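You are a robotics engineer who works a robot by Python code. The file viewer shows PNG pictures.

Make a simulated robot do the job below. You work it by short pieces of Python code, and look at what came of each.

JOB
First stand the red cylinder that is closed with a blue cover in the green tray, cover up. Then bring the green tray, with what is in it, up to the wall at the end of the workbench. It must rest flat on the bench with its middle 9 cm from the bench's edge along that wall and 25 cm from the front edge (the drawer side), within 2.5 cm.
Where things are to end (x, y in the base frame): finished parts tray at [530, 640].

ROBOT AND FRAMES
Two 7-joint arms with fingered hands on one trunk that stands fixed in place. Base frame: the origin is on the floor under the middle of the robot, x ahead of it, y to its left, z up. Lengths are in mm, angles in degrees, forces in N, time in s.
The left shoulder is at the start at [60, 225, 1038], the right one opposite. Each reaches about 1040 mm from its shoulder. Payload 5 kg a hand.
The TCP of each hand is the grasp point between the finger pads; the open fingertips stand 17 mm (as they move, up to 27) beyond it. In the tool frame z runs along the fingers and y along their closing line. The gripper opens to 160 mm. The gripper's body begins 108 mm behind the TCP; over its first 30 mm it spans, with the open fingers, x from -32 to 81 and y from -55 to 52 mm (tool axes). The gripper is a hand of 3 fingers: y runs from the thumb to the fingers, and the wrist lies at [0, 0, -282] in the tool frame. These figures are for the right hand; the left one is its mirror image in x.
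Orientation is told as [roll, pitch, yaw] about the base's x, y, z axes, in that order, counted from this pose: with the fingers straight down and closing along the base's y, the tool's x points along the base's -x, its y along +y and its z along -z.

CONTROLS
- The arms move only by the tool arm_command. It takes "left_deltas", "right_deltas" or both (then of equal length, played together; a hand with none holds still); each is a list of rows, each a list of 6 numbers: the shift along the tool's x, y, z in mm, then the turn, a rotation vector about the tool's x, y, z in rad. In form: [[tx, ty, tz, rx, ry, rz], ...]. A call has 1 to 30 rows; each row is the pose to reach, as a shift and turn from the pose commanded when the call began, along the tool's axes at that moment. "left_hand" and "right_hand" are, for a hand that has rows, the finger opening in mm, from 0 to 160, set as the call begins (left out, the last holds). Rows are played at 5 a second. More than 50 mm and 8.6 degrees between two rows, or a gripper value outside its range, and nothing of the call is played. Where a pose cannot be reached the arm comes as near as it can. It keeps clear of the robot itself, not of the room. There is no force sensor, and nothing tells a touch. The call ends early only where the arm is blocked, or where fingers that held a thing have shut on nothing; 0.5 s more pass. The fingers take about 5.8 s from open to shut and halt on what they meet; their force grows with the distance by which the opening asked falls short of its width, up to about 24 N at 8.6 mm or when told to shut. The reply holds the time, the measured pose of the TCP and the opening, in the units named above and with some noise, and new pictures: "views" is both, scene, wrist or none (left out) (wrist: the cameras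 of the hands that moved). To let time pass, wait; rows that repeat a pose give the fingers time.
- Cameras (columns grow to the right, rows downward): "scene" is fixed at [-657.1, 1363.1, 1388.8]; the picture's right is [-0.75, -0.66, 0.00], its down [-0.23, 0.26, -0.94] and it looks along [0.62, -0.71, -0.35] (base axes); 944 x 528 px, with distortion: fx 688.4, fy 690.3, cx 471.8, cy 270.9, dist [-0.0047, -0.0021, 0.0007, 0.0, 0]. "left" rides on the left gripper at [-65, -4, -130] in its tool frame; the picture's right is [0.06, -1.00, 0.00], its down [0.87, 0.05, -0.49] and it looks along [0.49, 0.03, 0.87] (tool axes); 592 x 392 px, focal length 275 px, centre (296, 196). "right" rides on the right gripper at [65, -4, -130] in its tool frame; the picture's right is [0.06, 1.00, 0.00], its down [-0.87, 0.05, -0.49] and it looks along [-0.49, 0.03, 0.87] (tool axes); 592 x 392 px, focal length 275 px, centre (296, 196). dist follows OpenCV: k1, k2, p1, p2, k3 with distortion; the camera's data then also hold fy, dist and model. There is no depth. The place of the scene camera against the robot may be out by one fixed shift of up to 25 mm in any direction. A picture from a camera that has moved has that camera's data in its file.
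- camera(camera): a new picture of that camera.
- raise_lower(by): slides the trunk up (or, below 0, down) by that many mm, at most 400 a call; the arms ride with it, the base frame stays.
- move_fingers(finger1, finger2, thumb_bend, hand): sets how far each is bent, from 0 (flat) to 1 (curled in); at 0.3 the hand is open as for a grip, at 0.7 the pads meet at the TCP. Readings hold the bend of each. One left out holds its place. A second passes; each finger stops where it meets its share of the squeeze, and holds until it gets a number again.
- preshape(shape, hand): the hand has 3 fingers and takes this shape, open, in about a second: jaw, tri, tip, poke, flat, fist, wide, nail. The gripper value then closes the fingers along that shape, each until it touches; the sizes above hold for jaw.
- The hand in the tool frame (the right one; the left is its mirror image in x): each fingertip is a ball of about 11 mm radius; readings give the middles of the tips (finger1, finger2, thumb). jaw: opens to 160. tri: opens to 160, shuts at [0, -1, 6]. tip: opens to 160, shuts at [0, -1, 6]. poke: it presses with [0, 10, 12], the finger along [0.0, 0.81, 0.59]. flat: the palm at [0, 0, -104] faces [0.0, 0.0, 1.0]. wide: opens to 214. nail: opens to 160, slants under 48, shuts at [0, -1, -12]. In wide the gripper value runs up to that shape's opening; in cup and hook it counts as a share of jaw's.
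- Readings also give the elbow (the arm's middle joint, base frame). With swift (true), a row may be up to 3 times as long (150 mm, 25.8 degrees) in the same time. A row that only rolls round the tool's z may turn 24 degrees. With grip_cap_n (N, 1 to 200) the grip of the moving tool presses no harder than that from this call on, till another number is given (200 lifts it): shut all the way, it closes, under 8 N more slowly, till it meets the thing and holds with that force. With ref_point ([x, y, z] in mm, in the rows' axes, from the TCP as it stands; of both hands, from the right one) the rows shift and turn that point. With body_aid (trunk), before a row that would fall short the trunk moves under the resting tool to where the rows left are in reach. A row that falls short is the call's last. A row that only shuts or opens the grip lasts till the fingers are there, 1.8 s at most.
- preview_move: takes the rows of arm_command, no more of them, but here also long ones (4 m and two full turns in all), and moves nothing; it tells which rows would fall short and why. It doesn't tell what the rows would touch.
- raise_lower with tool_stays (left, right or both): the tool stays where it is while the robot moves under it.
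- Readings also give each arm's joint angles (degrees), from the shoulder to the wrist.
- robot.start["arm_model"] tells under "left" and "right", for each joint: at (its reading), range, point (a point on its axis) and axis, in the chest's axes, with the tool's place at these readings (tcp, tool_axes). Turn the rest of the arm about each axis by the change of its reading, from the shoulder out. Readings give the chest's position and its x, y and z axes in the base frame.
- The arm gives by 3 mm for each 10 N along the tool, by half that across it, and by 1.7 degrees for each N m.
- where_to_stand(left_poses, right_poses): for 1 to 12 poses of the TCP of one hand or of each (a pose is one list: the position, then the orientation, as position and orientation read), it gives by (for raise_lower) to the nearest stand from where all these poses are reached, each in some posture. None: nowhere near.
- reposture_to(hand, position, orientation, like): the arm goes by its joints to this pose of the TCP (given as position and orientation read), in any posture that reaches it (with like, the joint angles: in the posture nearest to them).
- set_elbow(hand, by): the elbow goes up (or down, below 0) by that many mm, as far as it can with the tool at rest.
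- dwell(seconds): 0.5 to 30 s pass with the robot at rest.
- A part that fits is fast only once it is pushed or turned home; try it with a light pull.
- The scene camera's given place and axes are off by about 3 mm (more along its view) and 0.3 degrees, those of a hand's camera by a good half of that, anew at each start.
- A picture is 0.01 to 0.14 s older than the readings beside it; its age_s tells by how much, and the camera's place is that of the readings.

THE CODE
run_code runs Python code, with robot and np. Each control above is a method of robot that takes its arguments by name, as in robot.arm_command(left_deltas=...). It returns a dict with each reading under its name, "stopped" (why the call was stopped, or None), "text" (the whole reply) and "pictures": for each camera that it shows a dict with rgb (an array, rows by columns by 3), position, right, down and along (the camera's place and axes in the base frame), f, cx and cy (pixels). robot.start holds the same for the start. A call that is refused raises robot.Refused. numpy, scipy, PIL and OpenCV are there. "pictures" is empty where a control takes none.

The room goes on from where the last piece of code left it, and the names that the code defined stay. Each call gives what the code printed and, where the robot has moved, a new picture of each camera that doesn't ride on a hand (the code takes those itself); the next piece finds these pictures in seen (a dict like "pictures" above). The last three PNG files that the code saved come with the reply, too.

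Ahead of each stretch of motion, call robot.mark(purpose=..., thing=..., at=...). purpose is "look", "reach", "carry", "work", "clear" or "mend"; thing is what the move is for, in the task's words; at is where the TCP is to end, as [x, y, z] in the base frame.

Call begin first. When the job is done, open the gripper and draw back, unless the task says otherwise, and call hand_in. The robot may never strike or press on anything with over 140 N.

Request:
begin()

```text
The code runs in /workdir/runs/start0.
time_s: 0.0
left_position: [477.7, 523.6, 1118.8]
left_orientation: [0.0, 0.0, 0.0]
left_grip_width: 159.8
left_shape: jaw
left_bend: [0.3, 0.3, 0.3]
left_fingertips: [[-14.9, 91.2, 5.8], [15.4, 91.2, 6.4], [0.2, -91.9, 5.3]]
left_joint angles: [15.0, 7.9, -6.4, 80.1, -49.6, 102.2, 37.4]
left_elbow: [149.2, 384.9, 1397.5]
right_position: [528.9, 48.4, 1139.6]
right_orientation: [0.0, 0.0, -0.2]
right_grip_width: 159.8
right_shape: jaw
right_bend: [0.3, 0.3, 0.3]
right_fingertips: [[15.1, 90.6, 6.8], [-15.3, 90.2, 7.8], [0.1, -91.8, 5.2]]
right_joint angles: [-43.9, 34.0, -7.5, 69.8, -46.0, 107.7, -85.6]
right_elbow: [247.7, -166.0, 1391.7]
trunk travel left (down, up): [-426.0, 164.0]
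chest position: [0.1, 0.8, 1036.6]
chest axes: [[1.0, 0.0, -0.0001], [0.0, 1.0, -0.0001], [0.0001, 0.0001, 1.0]]
at 0 s; pictures: scene
```

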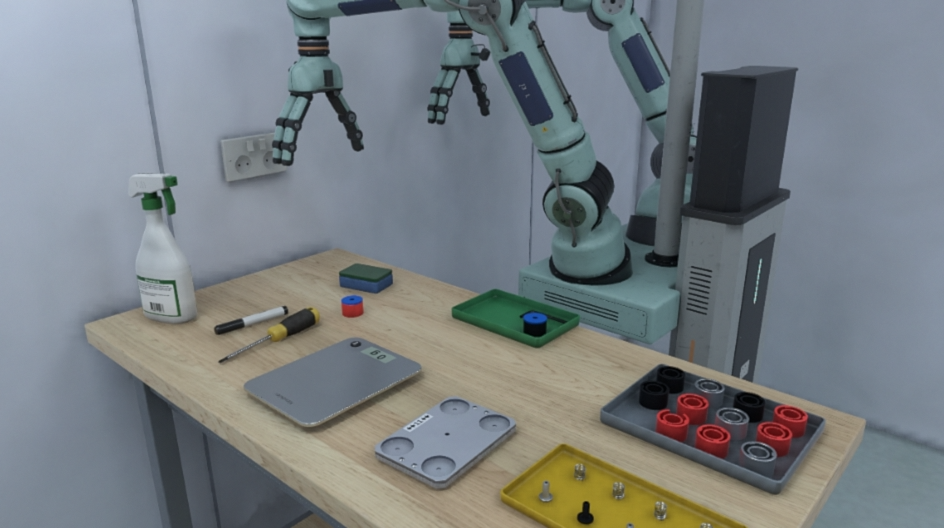

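```python
from PIL import Image
print({k:v for k,v in robot.start.items() if k not in('pictures','text')})
P={}
for c in ['scene','left','right']:
    r=robot.camera(camera=c)
    p=r['pictures'][c]; P[c]=p
    print(c,{k:v for k,v in p.items() if k!='rgb'})
    im=Image.fromarray(p['rgb']); im=im.resize((im.width*2,im.height*2),Image.LANCZOS); im.save(f'{c}0.png')
```

```text
{'stopped': None, 'time_s': 0.0, 'left_position': [477.7, 523.6, 1118.8], 'left_orientation': [0.0, 0.0, 0.0], 'left_grip_width': 159.8, 'left_shape': 'jaw', 'left_bend': [0.3, 0.3, 0.3], 'left_fingertips': [[-14.9, 91.2, 5.8], [15.4, 91.2, 6.4], [0.2, -91.9, 5.3]], 'left_joint angles': [15.0, 7.9, -6.4, 80.1, -49.6, 102.2, 37.4], 'left_elbow': [149.2, 384.9, 1397.5], 'right_position': [528.9, 48.4, 1139.6], 'right_orientation': [0.0, 0.0, -0.2], 'right_grip_width': 159.8, 'right_shape': 'jaw', 'right_bend': [0.3, 0.3, 0.3], 'right_fingertips': [[15.1, 90.6, 6.8], [-15.3, 90.2, 7.8], [0.1, -91.8, 5.2]], 'right_joint angles': [-43.9, 34.0, -7.5, 69.8, -46.0, 107.7, -85.6], 'right_elbow': [247.7, -166.0, 1391.7], 'trunk travel left (down, up)': [-426.0, 164.0], 'chest position': [0.1, 0.8, 1036.6], 'chest axes': [[1.0, 0.0, -0.0001], [0.0, 1.0, -0.0001], [0.0001, 0.0001, 1.0]], 'arm_model': {'left': {'at': [15.02, 7.94, -6.36, 80.07, -49.65, 102.24, 37.43], 'range': [[-129.0, 129.0], [-84.0, 118.0], [-147.0, 147.0], [2.0, 147.0], [-164.0, 164.0], [-164.0, 164.0], [-172.0, 172.0]], 'point': [[59.9, 166.1, -160.3], [59.9, 224.7, 0.1], [76.0, 269.6, 110.8], [149.4, 385.9, 359.1], [253.6, 438.2, 385.7], [477.4, 523.0, 363.8], [477.4, 523.0, 293.8]], 'axis': [[-0.0001, 0.3428, 0.9394], [-0.2591, 0.9073, -0.3311], [-0.1334, -0.3731, -0.9181], [-0.3634, 0.8803, -0.3049], [-0.9312, -0.3529, 0.091], [-0.6877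, 0.5262, 0.5002], [-0.0001, -0.0001, 1.0]], 'slides': [False, False, False, False, False, False, False], 'tcp': [477.4, 523.0, 82.1], 'tool_axes': [[-1.0, 0.0, -0.0001], [0.0, 1.0, 0.0001], [0.0001, 0.0001, -1.0]]}, 'right': {'at': [-43.91, 34.02, -7.48, 69.81, -46.05, 107.74, -85.59], 'range': [[-129.0, 129.0], [-84.0, 118.0], [-147.0, 147.0], [2.0, 147.0], [-164.0, 164.0], [-164.0, 164.0], [-172.0, 172.0]], 'point': [[59.9, -166.4, -160.4], [59.9, -225.0, 0.1], [108.5, -215.3, 109.9], [248.4, -168.0, 352.3], [342.1, -102.8, 388.0], [529.4, 47.6, 383.0], [529.4, 47.7, 313.0]], 'axis': [[0.0001, 0.343, -0.9393], [-0.6936, 0.6767, 0.2471], [0.403, 0.0802, 0.9117], [-0.6099, 0.7663, 0.2022], [0.7795, 0.626, -0.0211], [-0.0656, 0.8639, -0.4994], [0.0001, 0.0009, -1.0]], 'slides': [False, False, False, False, False, False, False], 'tcp': [529.4, 47.9, 101.2], 'tool_axes': [[-1.0, 0.001, -0.0001], [0.001, 1.0, 0.0009], [0.0001, 0.0009, -1.0]]}}}
scene {'position': array([-657.1, 1363.1, 1388.8]), 'right': array([-0.7522, -0.6589,  0.    ]), 'down': array([-0.2293,  0.2618, -0.9375]), 'along': array([ 0.6178, -0.7052, -0.348 ]), 'f': 688.4, 'cx': 471.8, 'cy': 270.9, 'fy': 690.3, 'dist': array([-0.0047, -0.0021,  0.0007,  0.    ,  0.    ]), 'model': 'radial', 'age_s': 0.062}
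left {'position': array([ 543.4,  519.3, 1250. ]), 'right': array([-6.250e-02, -9.981e-01,  6.000e-04]), 'down': array([-0.8694,  0.0547,  0.4911]), 'along': array([-0.4902,  0.0301, -0.8711]), 'f': 274.7, 'cx': 296.0, 'cy': 196.0, 'age_s': 0.02}
right {'position': array([ 465. ,   44.3, 1271.1]), 'right': array([-6.170e-02,  9.981e-01, -1.000e-04]), 'down': array([0.8692, 0.0538, 0.4915]), 'along': array([ 0.4905,  0.0302, -0.8709]), 'f': 274.7, 'cx': 296.0, 'cy': 196.0, 'age_s': 0.044}
at 0 s; pictures: scene0.png, left0.png, right0.png
```

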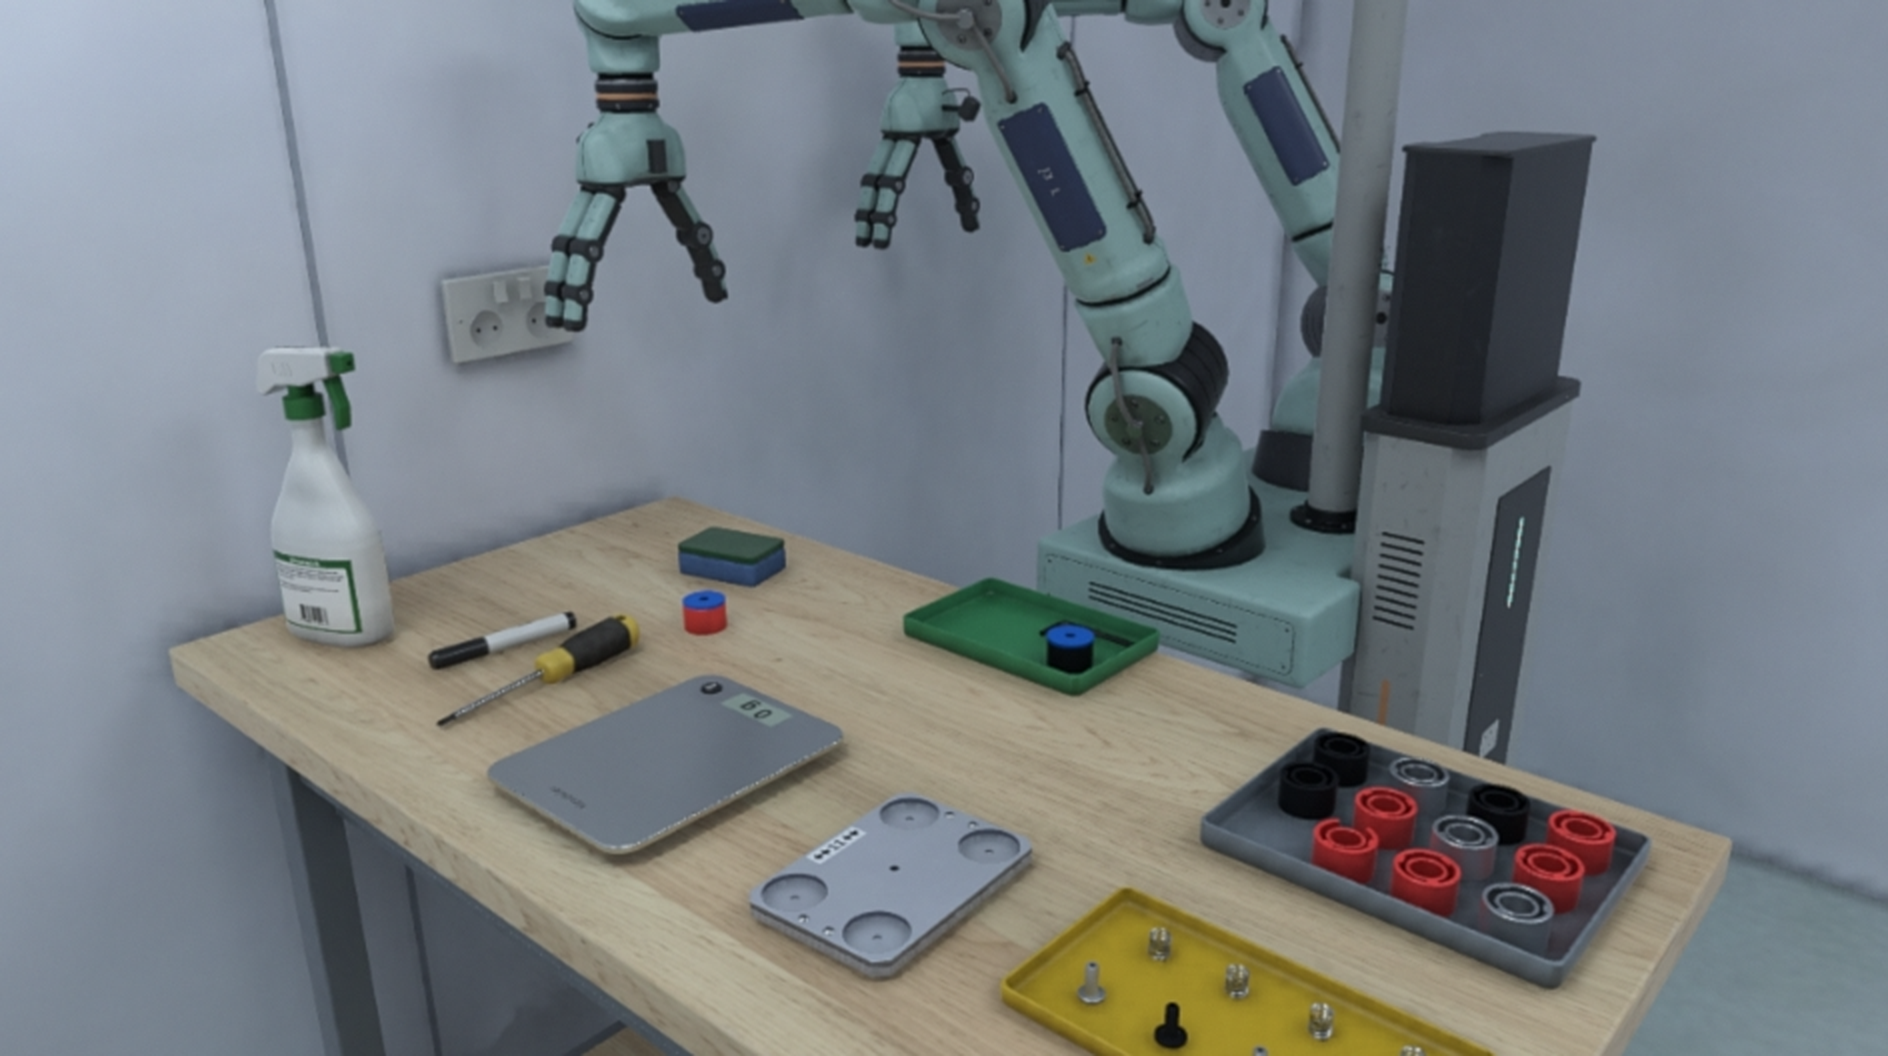

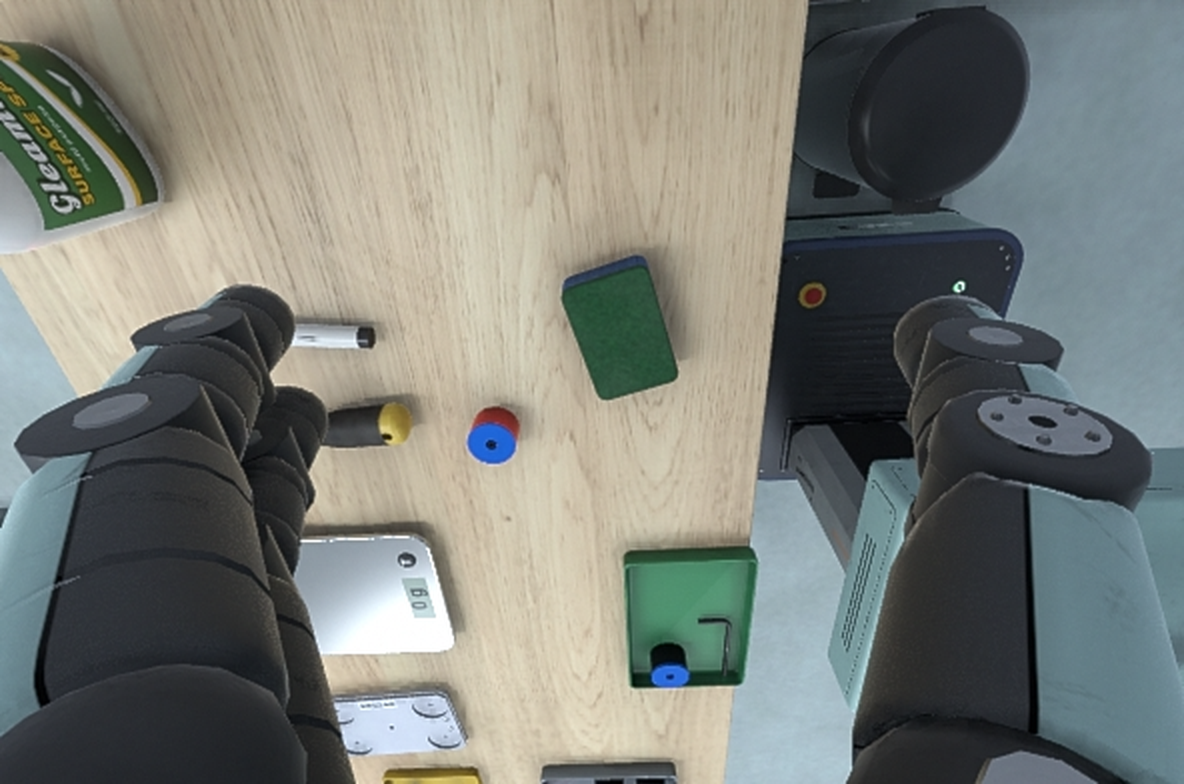

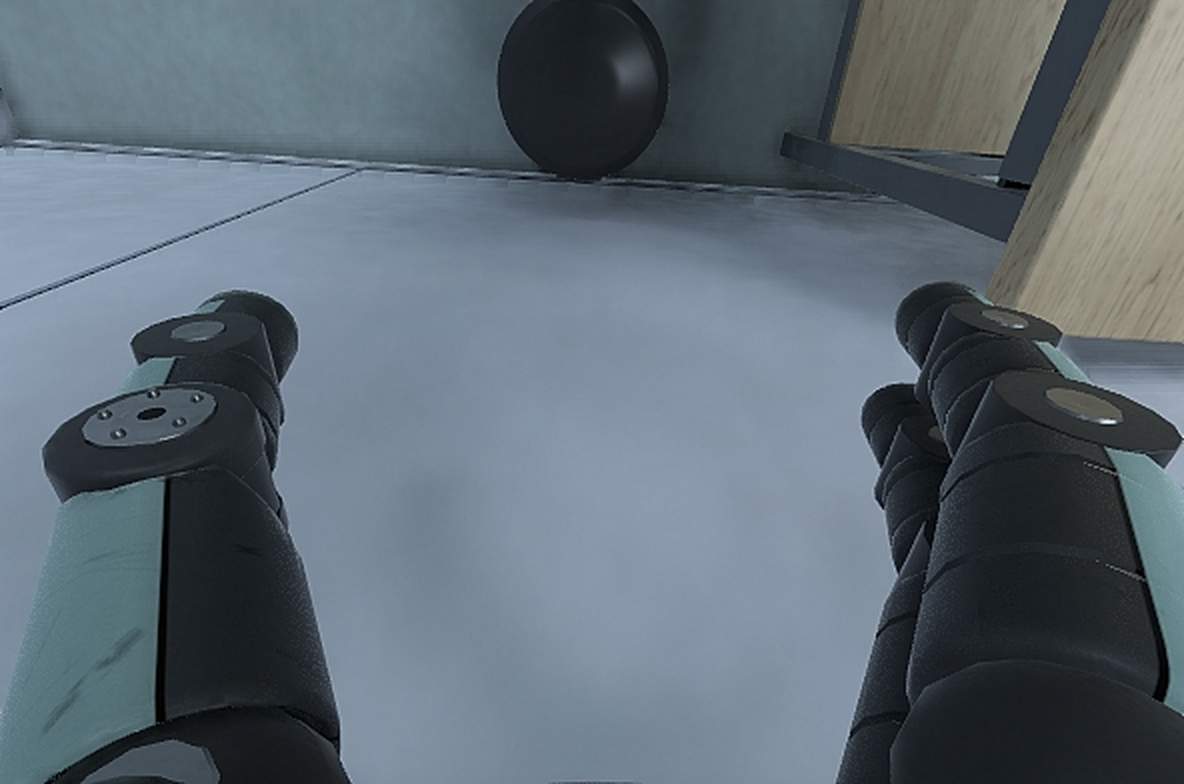

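```python
import cv2
from PIL import ImageDraw
def ray(p,u,v):
    x=(u-p['cx'])/p['f']; y=(v-p['cy'])/p.get('fy',p['f'])
    if 'dist' in p:
        K=np.array([[p['f'],0,p['cx']],[0,p['fy'],p['cy']],[0,0,1]])
        x,y=cv2.undistortPoints(np.array([[[u,v]]],float),K,np.array(p['dist']))[0,0]
    d=np.array(p['along'])+x*np.array(p['right'])+y*np.array(p['down'])
    return np.array(p['position'],float),d/np.linalg.norm(d)
def onz(p,u,v,z):
    o,d=ray(p,u,v); return o+d*(z-o[2])/d[2]
def proj(p,X):
    d=np.array(X,float)-p['position']
    x=d@p['right']/(d@p['along']); y=d@p['down']/(d@p['along'])
    if 'dist' in p:
        k1,k2,p1,p2,k3=p['dist']; r2=x*x+y*y; s=1+k1*r2+k2*r2*r2+k3*r2**3
        x,y=x*s+2*p1*x*y+p2*(r2+2*x*x), y*s+p1*(r2+2*y*y)+2*p2*x*y
    return np.array([p['cx']+p['f']*x,p['cy']+p.get('fy',p['f'])*y])
def tri(*obs):
    A=np.zeros((3,3));b=np.zeros(3);rs=[]
    for p,u,v in obs:
        o,d=ray(p,u,v);M=np.eye(3)-np.outer(d,d);A+=M;b+=M@o;rs.append((o,M))
    X=np.linalg.solve(A,b)
    return X.round(1),[round(float(np.linalg.norm(M@(X-o))),1) for o,M in rs]
def crop(p,u0,v0,u1,v1,s,name,step=10,pts=None):
    im=Image.fromarray(p['rgb']).crop((u0,v0,u1,v1)).resize(((u1-u0)*s,(v1-v0)*s),Image.BICUBIC)
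    d=ImageDraw.Draw(im)
    for u in range((u0//step+1)*step,u1,step):
        d.line([((u-u0)*s,0),((u-u0)*s,8)],fill=(255,255,0)); d.text(((u-u0)*s+2,8),str(u),fill=(255,0,255))
    for v in range((v0//step+1)*step,v1,step):
        d.line([(0,(v-v0)*s),(8,(v-v0)*s)],fill=(255,255,0)); d.text((10,(v-v0)*s-5),str(v),fill=(255,0,255))
    if pts is not None:
        for X in pts:
            u,v=proj(p,X); x=(u-u0)*s;y=(v-v0)*s
            d.ellipse([x-2,y-2,x+2,y+2],fill=(255,255,0))
    im.save(name)
S0=P['scene'];L0=P['left'];R0=P['right']
crop(S0,440,275,600,360,8,'a.png')
crop(S0,310,240,410,330,10,'b.png')
crop(L0,290,255,400,365,9,'c.png')
print(tri((S0,352,299.5),(L0,245.5,222)))
print(tri((S0,535,317.5),(L0,334.5,338)))
print(tri((S0,355.5,343.5),(L0,203.5,280)))
print(tri((S0,447,434),(L0,195.8,363.5)))
```

```text
(array([297.7, 614.7, 889.2]), [0.3, 0.3])
(array([-14.8, 468.2, 891.5]), [5.2, 5.2])
(array([165.5, 716.4, 879.1]), [0.2, 0.2])
(array([-119.6,  801.7,  871. ]), [1.8, 1.8])
at 0 s; pictures: a.png, b.png, c.png
```

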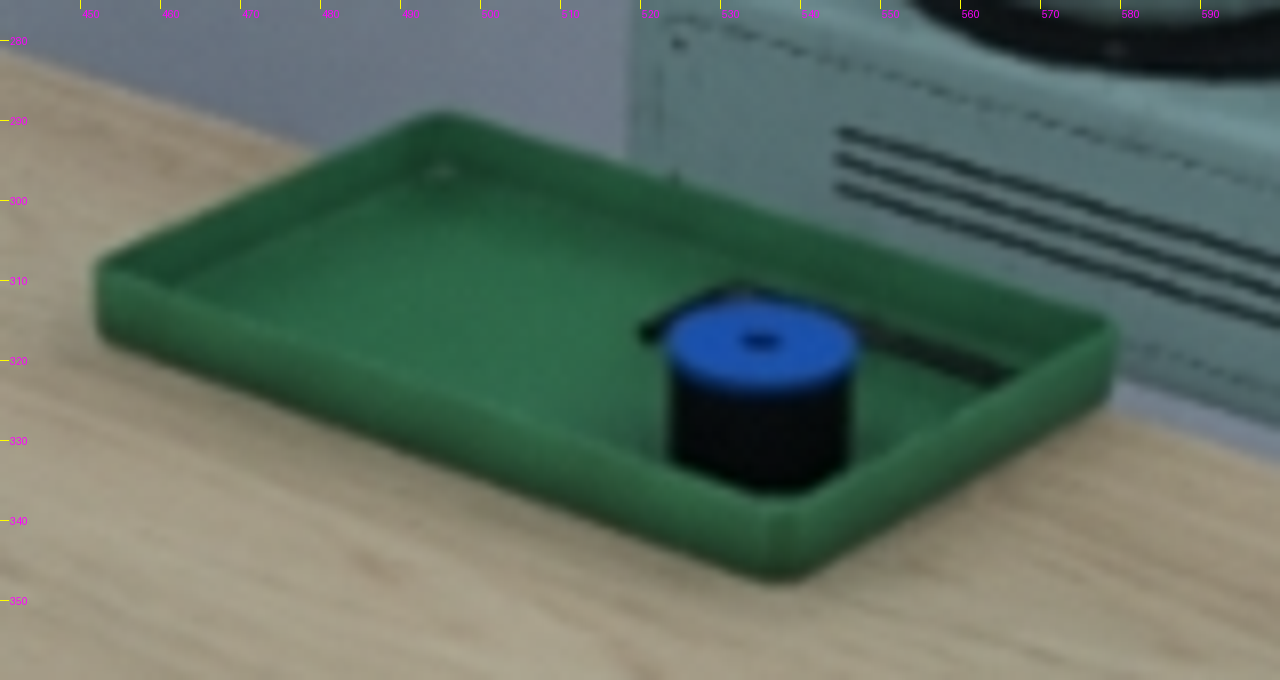

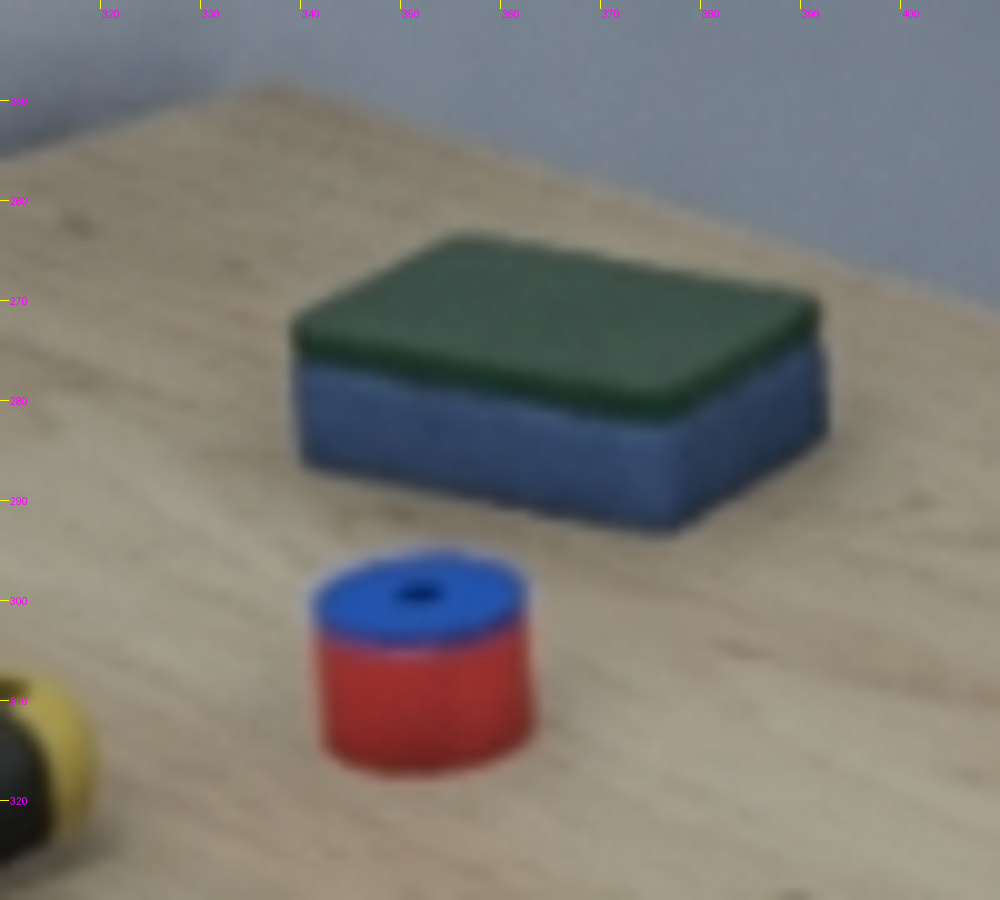

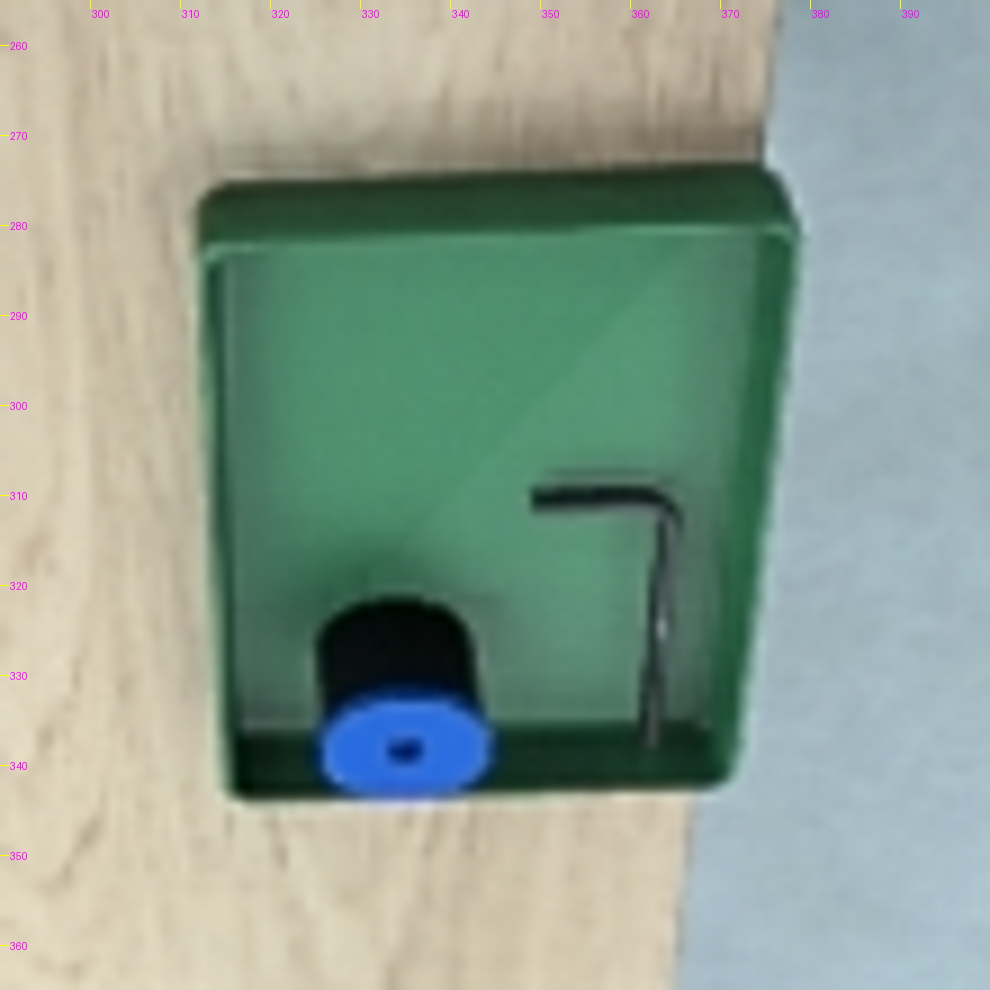

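```python
from scipy.spatial.transform import Rotation as Rot
R0m=np.diag([-1.,1,-1])
def Rm(o): return Rot.from_euler('xyz',o,degrees=True).as_matrix()@R0m
def tips(r,h): return [np.array(r[h+'_position'])+Rm(r[h+'_orientation'])@np.array(t) for t in r[h+'_fingertips']]
st=robot.start
T=tips(st,'left')+tips(st,'right')
ex=[[477.7,523.6,1118.8+z] for z in (108,167,212,282)]+[[528.9,48.4,1139.6+z] for z in (108,167,212,282)]
for t in T: print(t.round(1),proj(S0,t).round(1))
crop(S0,255,0,385,180,6,'a.png',pts=T+ex)
crop(S0,410,0,510,140,8,'b.png',pts=T+ex)
crop(L0,220,110,360,250,7,'c.png')
```

```text
[ 492.6  614.8 1113. ] [280.1 167. ]
[ 462.3  614.8 1112.4] [289.3 169.5]
[ 477.5  431.7 1113.5] [358.3 154.2]
[ 514.1  139.1 1132.8] [441.2 127.2]
[ 544.5  138.5 1131.8] [432.4 126.4]
[ 528.5  -43.4 1134.4] [485.1 118.1]
at 0 s; pictures: a.png, b.png, c.png
```

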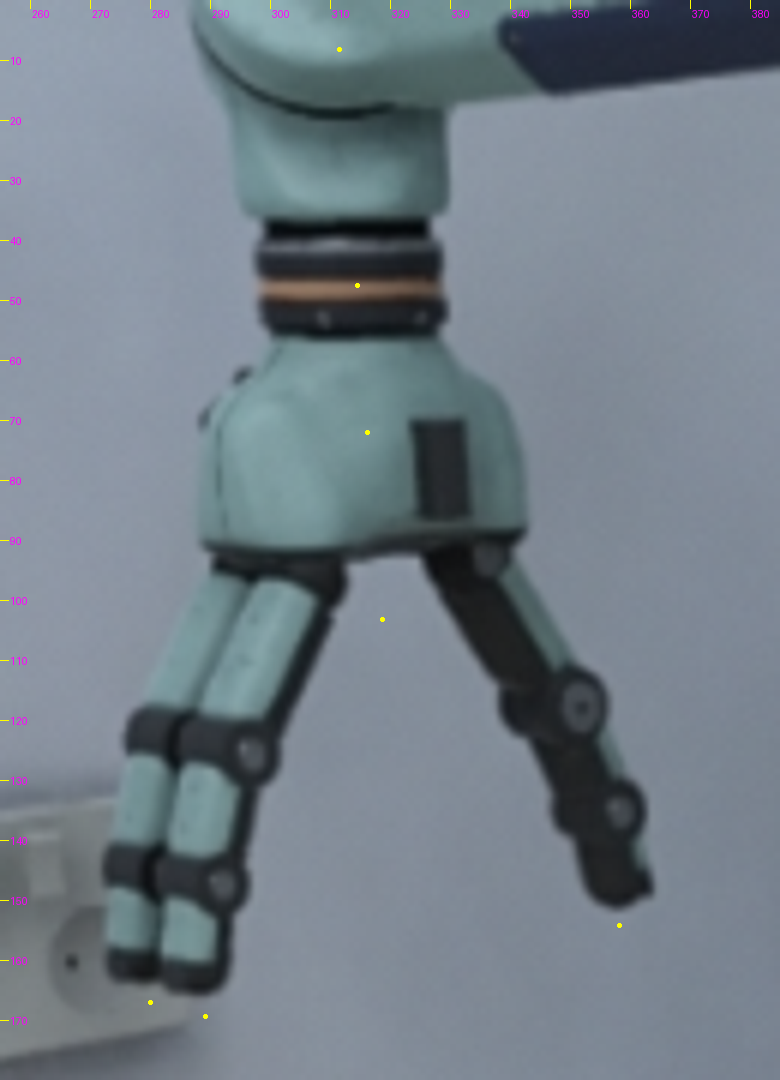

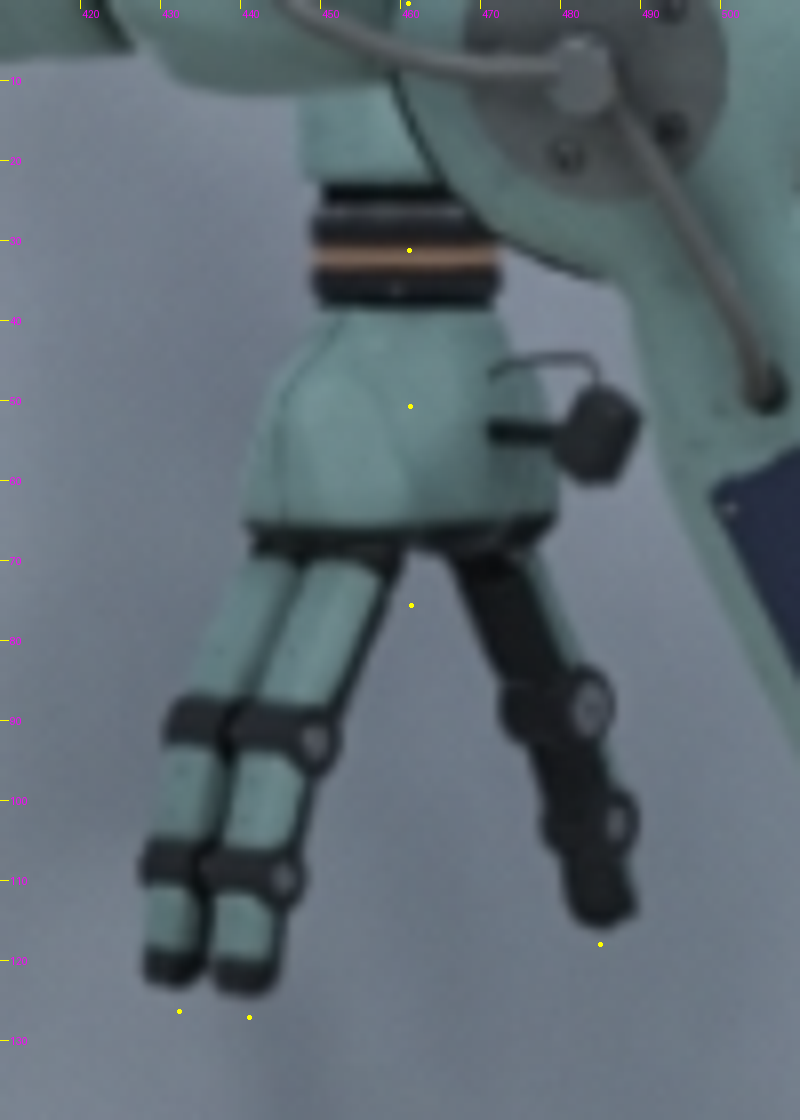

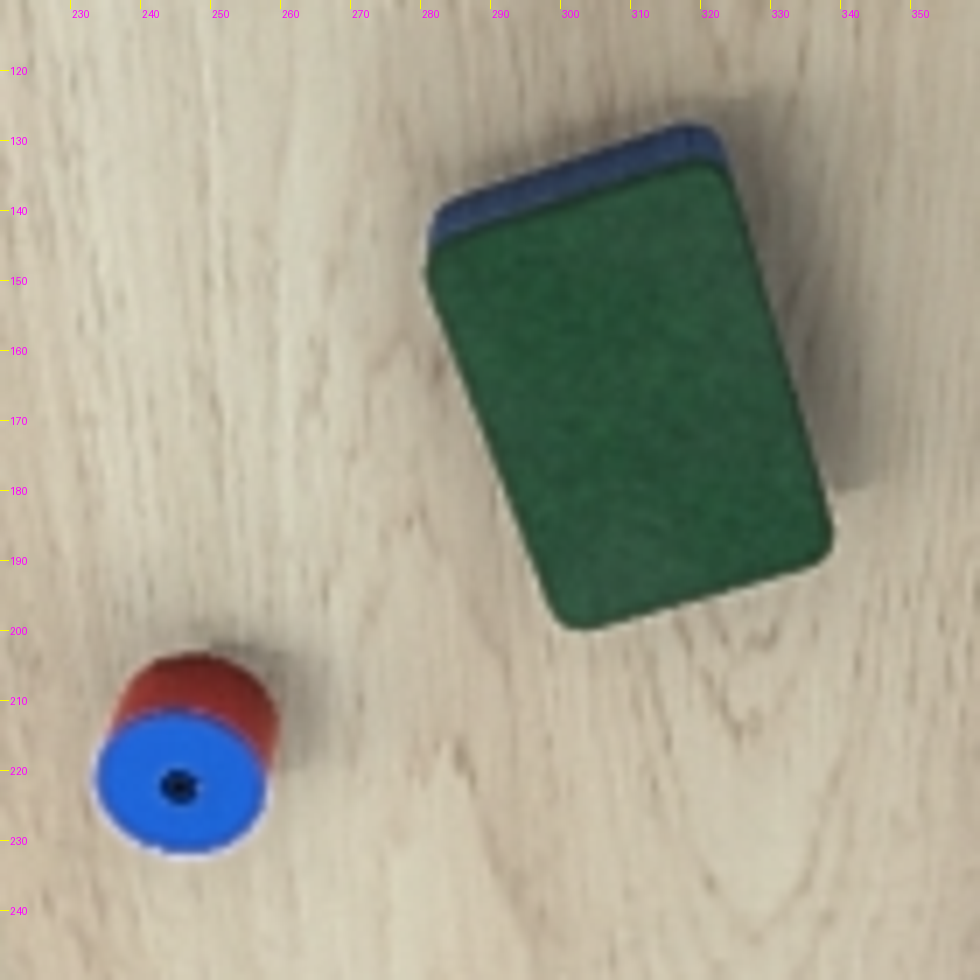

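```python
from scipy.optimize import least_squares
def adj(p,dx,rv):
    q=dict(p); R=Rot.from_rotvec(rv).as_matrix()
    q['position']=np.array(p['position'])+dx
    for k in('right','down','along'): q[k]=R@np.array(p[k])
    return q
tipobs=[(277.5,158),(287.3,160),(357.5,145.5),(440.7,120),(431.5,119),(484.8,111.7)]
sh=[((352.0,299.3),(245.5,222.3)),((535.1,317.6),(335,338.3)),((355.5,343.5),(203.5,280)),((447,434),(195.8,363.5)),((520.3,316.5),(349,310.2))]
def res(x):
    S=adj(S0,x[:3],x[3:6]);L=adj(L0,x[6:9],x[9:12]);r=[]
    for t,o in zip(T,tipobs): r+=list((proj(S,t)-o)/0.8)
    for i,(a,b) in enumerate(sh):
        X=x[12+3*i:15+3*i]; r+=list((proj(S,X)-a)/.5)+list((proj(L,X)-b)/.5)
    r+=list(x[:3]/14)+list(x[3:6]/np.radians(.25))+list(x[6:9]/1.7)+list(x[9:12]/np.radians(.17))
    return np.array(r)
x0=np.r_[np.zeros(12),np.concatenate([tri((S0,*a),(L0,*b))[0] for a,b in sh])]
s=least_squares(res,x0,x_scale=np.r_[[1]*3,[.001]*3,[1]*3,[.001]*3,[1]*15]);x=s.x
np.set_printoptions(suppress=True,precision=1)
print(x[:3],np.degrees(x[3:6]).round(2),x[6:9],np.degrees(x[9:12]),x[12:].reshape(-1,3),s.fun)
sadj=(x[:3].copy(),x[3:6].copy())
S=adj(S0,*sadj);L=adj(L0,x[6:9],x[9:12])
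for z in (850,855,860):
    print(z,'S corners',onz(S,337.5,248.3,z),onz(S,85,325,z),onz(S,865,420,z),'L edge',onz(L,404,0,z),onz(L,375,270,z),onz(L,365,364,z), 'L back',onz(L,0,136,z),onz(L,37,197,z))
```

```text
[  2.   -3.4 -17.2] [-0.1  0.1  0. ] [-0.  -0.  -0.1] [ 0. -0.  0.] [[ 288.8  618.3  876.5]
 [ -22.2  469.7  882.3]
 [ 154.7  721.9  868.4]
 [-129.9  807.4  864. ]
 [  34.2  436.9  856.5]] [ 0.7 -0.2 -0.   0.3 -0.7  0.4 -0.2 -0.1  0.3  0.1 -0.1 -0.4 -0.1  0.
  0.1  0.1  0.1 -0.1 -0.1 -0.1  0.2 -0.  -0.2 -0.1 -0.1  0.1  0.2  0.2
  0.  -0.  -0.  -0.   0.1 -0.2 -1.2 -0.3  0.4  0.  -0.  -0.  -0.1  0.1
 -0.1  0.1]
850 S corners [610.  399.6 850. ] [605.6 972.1 850. ] [-525.2  386.   850. ] L edge [578. 388. 850.] [141.7 388.1 850. ] [-183.4  388.   850. ] L back [448.1 966.1 850. ] [343.6 965.9 850. ]
855 S corners [597.8 408.8 855. ] [593.6 975.9 855. ] [-526.5  395.3  855. ] L edge [577.6 389.6 855. ] [146.7 389.8 855. ] [-174.3  389.7  855. ] L back [449.3 960.5 855. ] [346.1 960.3 855. ]
860 S corners [585.7 418.  860. ] [581.5 979.6 860. ] [-527.7  404.6  860. ] L edge [577.2 391.3 860. ] [151.7 391.4 860. ] [-165.2  391.3  860. ] L back [450.5 954.9 860. ] [348.6 954.7 860. ]
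at 0 s; pictures: none, as the robot has not moved
```

```python
def ortho(p,z,x0,x1,y0,y1,s,name,grid=50):
    xs=np.arange(x0,x1,1/s);ys=np.arange(y1,y0,-1/s)
    X,Y=np.meshgrid(xs,ys);D=np.stack([X,Y,np.full_like(X,z)],-1)-p['position']
    w=D@p['along'];x=D@p['right']/w;y=D@p['down']/w
    if 'dist' in p:
        k1,k2,p1,p2,k3=p['dist']; r2=x*x+y*y; q=1+k1*r2+k2*r2*r2
        x,y=x*q+2*p1*x*y+p2*(r2+2*x*x), y*q+p1*(r2+2*y*y)+2*p2*x*y
    u=p['cx']+p['f']*x-.5;v=p['cy']+p.get('fy',p['f'])*y-.5
    u[w<=0]=-10
    im=Image.fromarray(cv2.remap(p['rgb'],u.astype('f4'),v.astype('f4'),cv2.INTER_CUBIC))
    d=ImageDraw.Draw(im,'RGBA')
    for gx in range(int(np.ceil(x0/grid))*grid,int(x1),grid):
        d.line([((gx-x0)*s,0),((gx-x0)*s,im.height)],fill=(255,255,0,70)); d.text(((gx-x0)*s+2,2),str(gx),fill=(255,0,255))
    for gy in range(int(np.ceil(y0/grid))*grid,int(y1),grid):
        d.line([(0,(y1-gy)*s),(im.width,(y1-gy)*s)],fill=(255,255,0,70)); d.text((2,(y1-gy)*s+2),str(gy),fill=(255,0,255))
    im.save(name)
ortho(S,848,-150,700,330,1000,1.5,'a.png')
ortho(L,849,-150,700,330,1000,1.5,'b.png')
# tray rim virtual corners
for a,b in [((450.5,308),(312,282.5)),((495.5,288),(379,280)),((581,315.5),(371.5,342.5)),((537.5,338.5),(315,344))]:
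    print(tri((S,*a),(L,*b)))
for a,b in [((338,272),(279.5,146)),((356,262.8),(323,131.5)),((393,270),(340,190)),((376,279.5),(300,201))]:
    print('sponge',tri((S,*a),(L,*b)))
# wall
for u,v in[(10,72),(200,86),(420,98)]: print('wall',onz(R0,u,v,0))
print(onz(R0,592,171,849),onz(R0,530,168,849))
```

```text
(array([136.1, 513.8, 869.2]), [0.4, 0.4])
(array([135.4, 385.1, 870.1]), [0.1, 0.1])
(array([-61.9, 385.2, 869.8]), [0.2, 0.2])
(array([-59.3, 513.2, 870.2]), [0.1, 0.1])
sponge (array([416.6, 549.8, 879.6]), [0.5, 0.5])
sponge (array([433.4, 488.6, 879.1]), [0.4, 0.4])
sponge (array([342. , 465.1, 879.4]), [1.0, 1.0])
sponge (array([326. , 526.4, 879.9]), [0.1, 0.1])
wall [  653.9 -1157.7     0. ]
wall [ 660.2 -360.7    0. ]
wall [650.3 605.    0. ]
[624.  551.7 849. ] [625.1 445.3 849. ]
at 0 s; pictures: a.png, b.png
```

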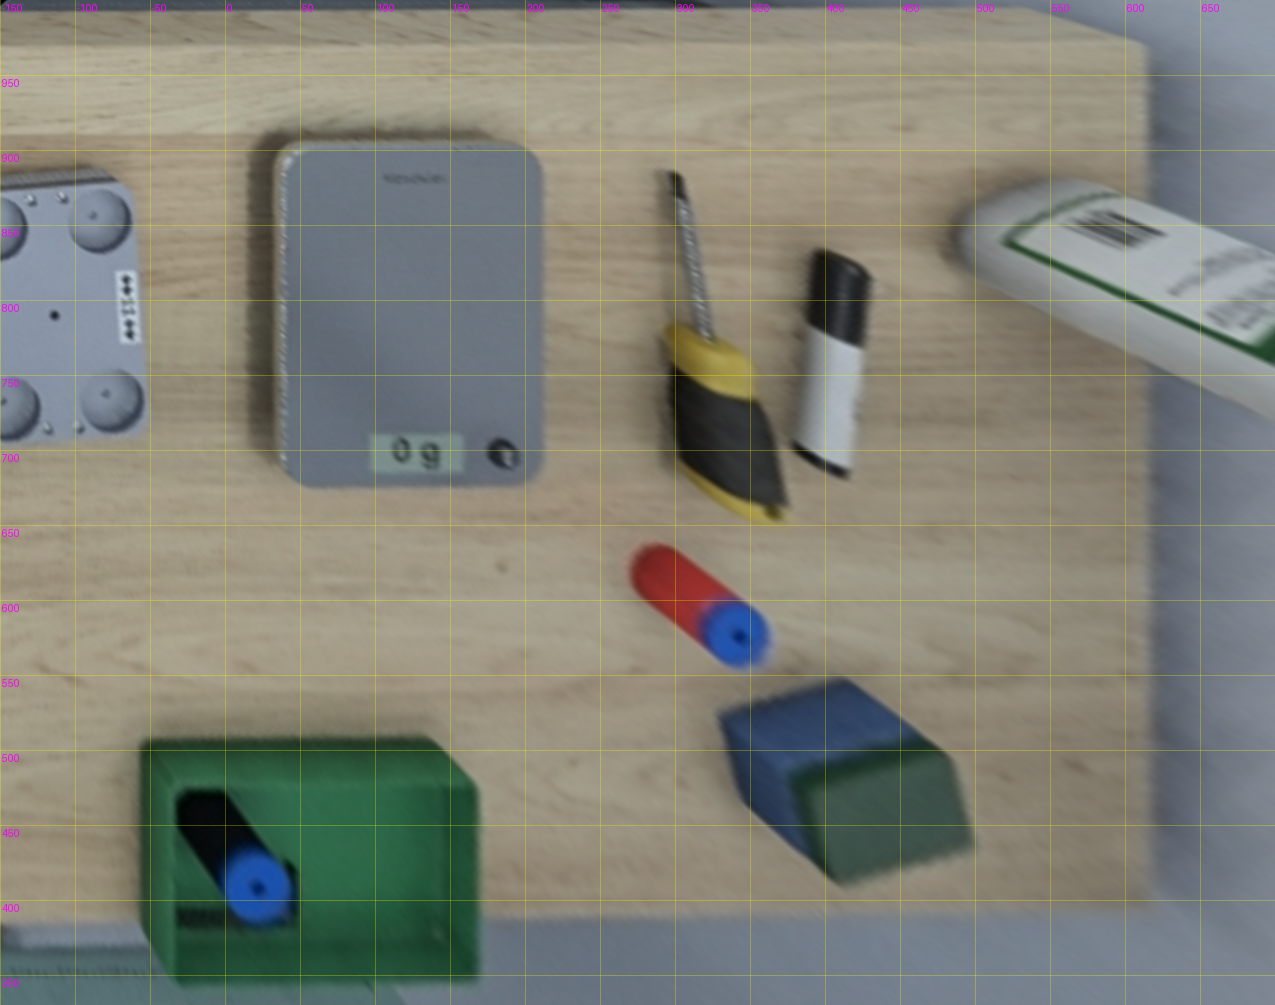

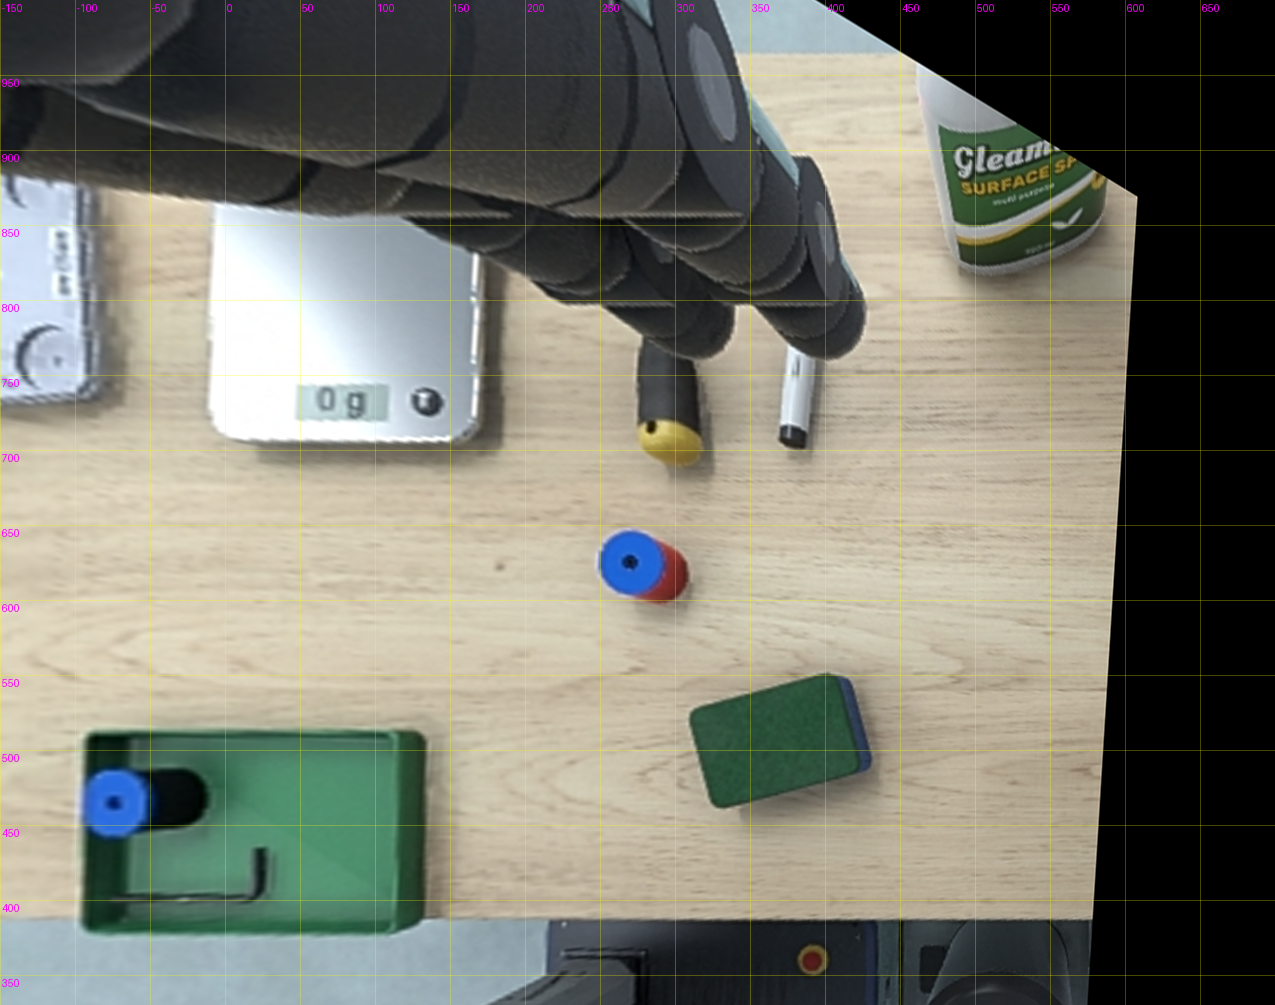

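```python
cmd={'p':np.array(st['left_position']),'R':Rm(st['left_orientation'])}
def rows_for(poses):
    out=[]
    for p,R in poses:
        out.append([*map(float,cmd['R'].T@(np.array(p,float)-cmd['p'])),*map(float,Rot.from_matrix(cmd['R'].T@R).as_rotvec())])
    return out
RZ=Rm([0,0,0])
W=[[289,618,960],[289,618,877],[289,618,940],[92,449,940],[92,449,880],[92,449,930],[35,449,930],[35,449,874],[35,449,940],[530,640,940],[530,640,874],[530,640,1000]]
print(robot.where_to_stand(left_poses=[w+[0,0,0] for w in W])['text'])
print(robot.preview_move(left_deltas=rows_for([(w,RZ) for w in W]))['text'])
crop(S,500,130,720,360,5,'a.png',step=20)
crop(R0,0,40,592,200,3,'b.png',step=20)
```

```text
by: -100.0
left hand would fall short: row 5, 6, 7, 8, 9 (row 5: joint 4 at its end (1 is at the shoulder); short by 59.0 mm and 0.0 degrees; another posture of the arm reaches the last pose; with body_aid the robot looks for a place from which the rows are in reach)
left fingertips at the last pose, as now bent (base frame): [[545.0, 731.0, 995.0], [515.0, 731.0, 995.0], [530.0, 548.0, 996.0]]
at 0 s; pictures: scene, a.png, b.png
```

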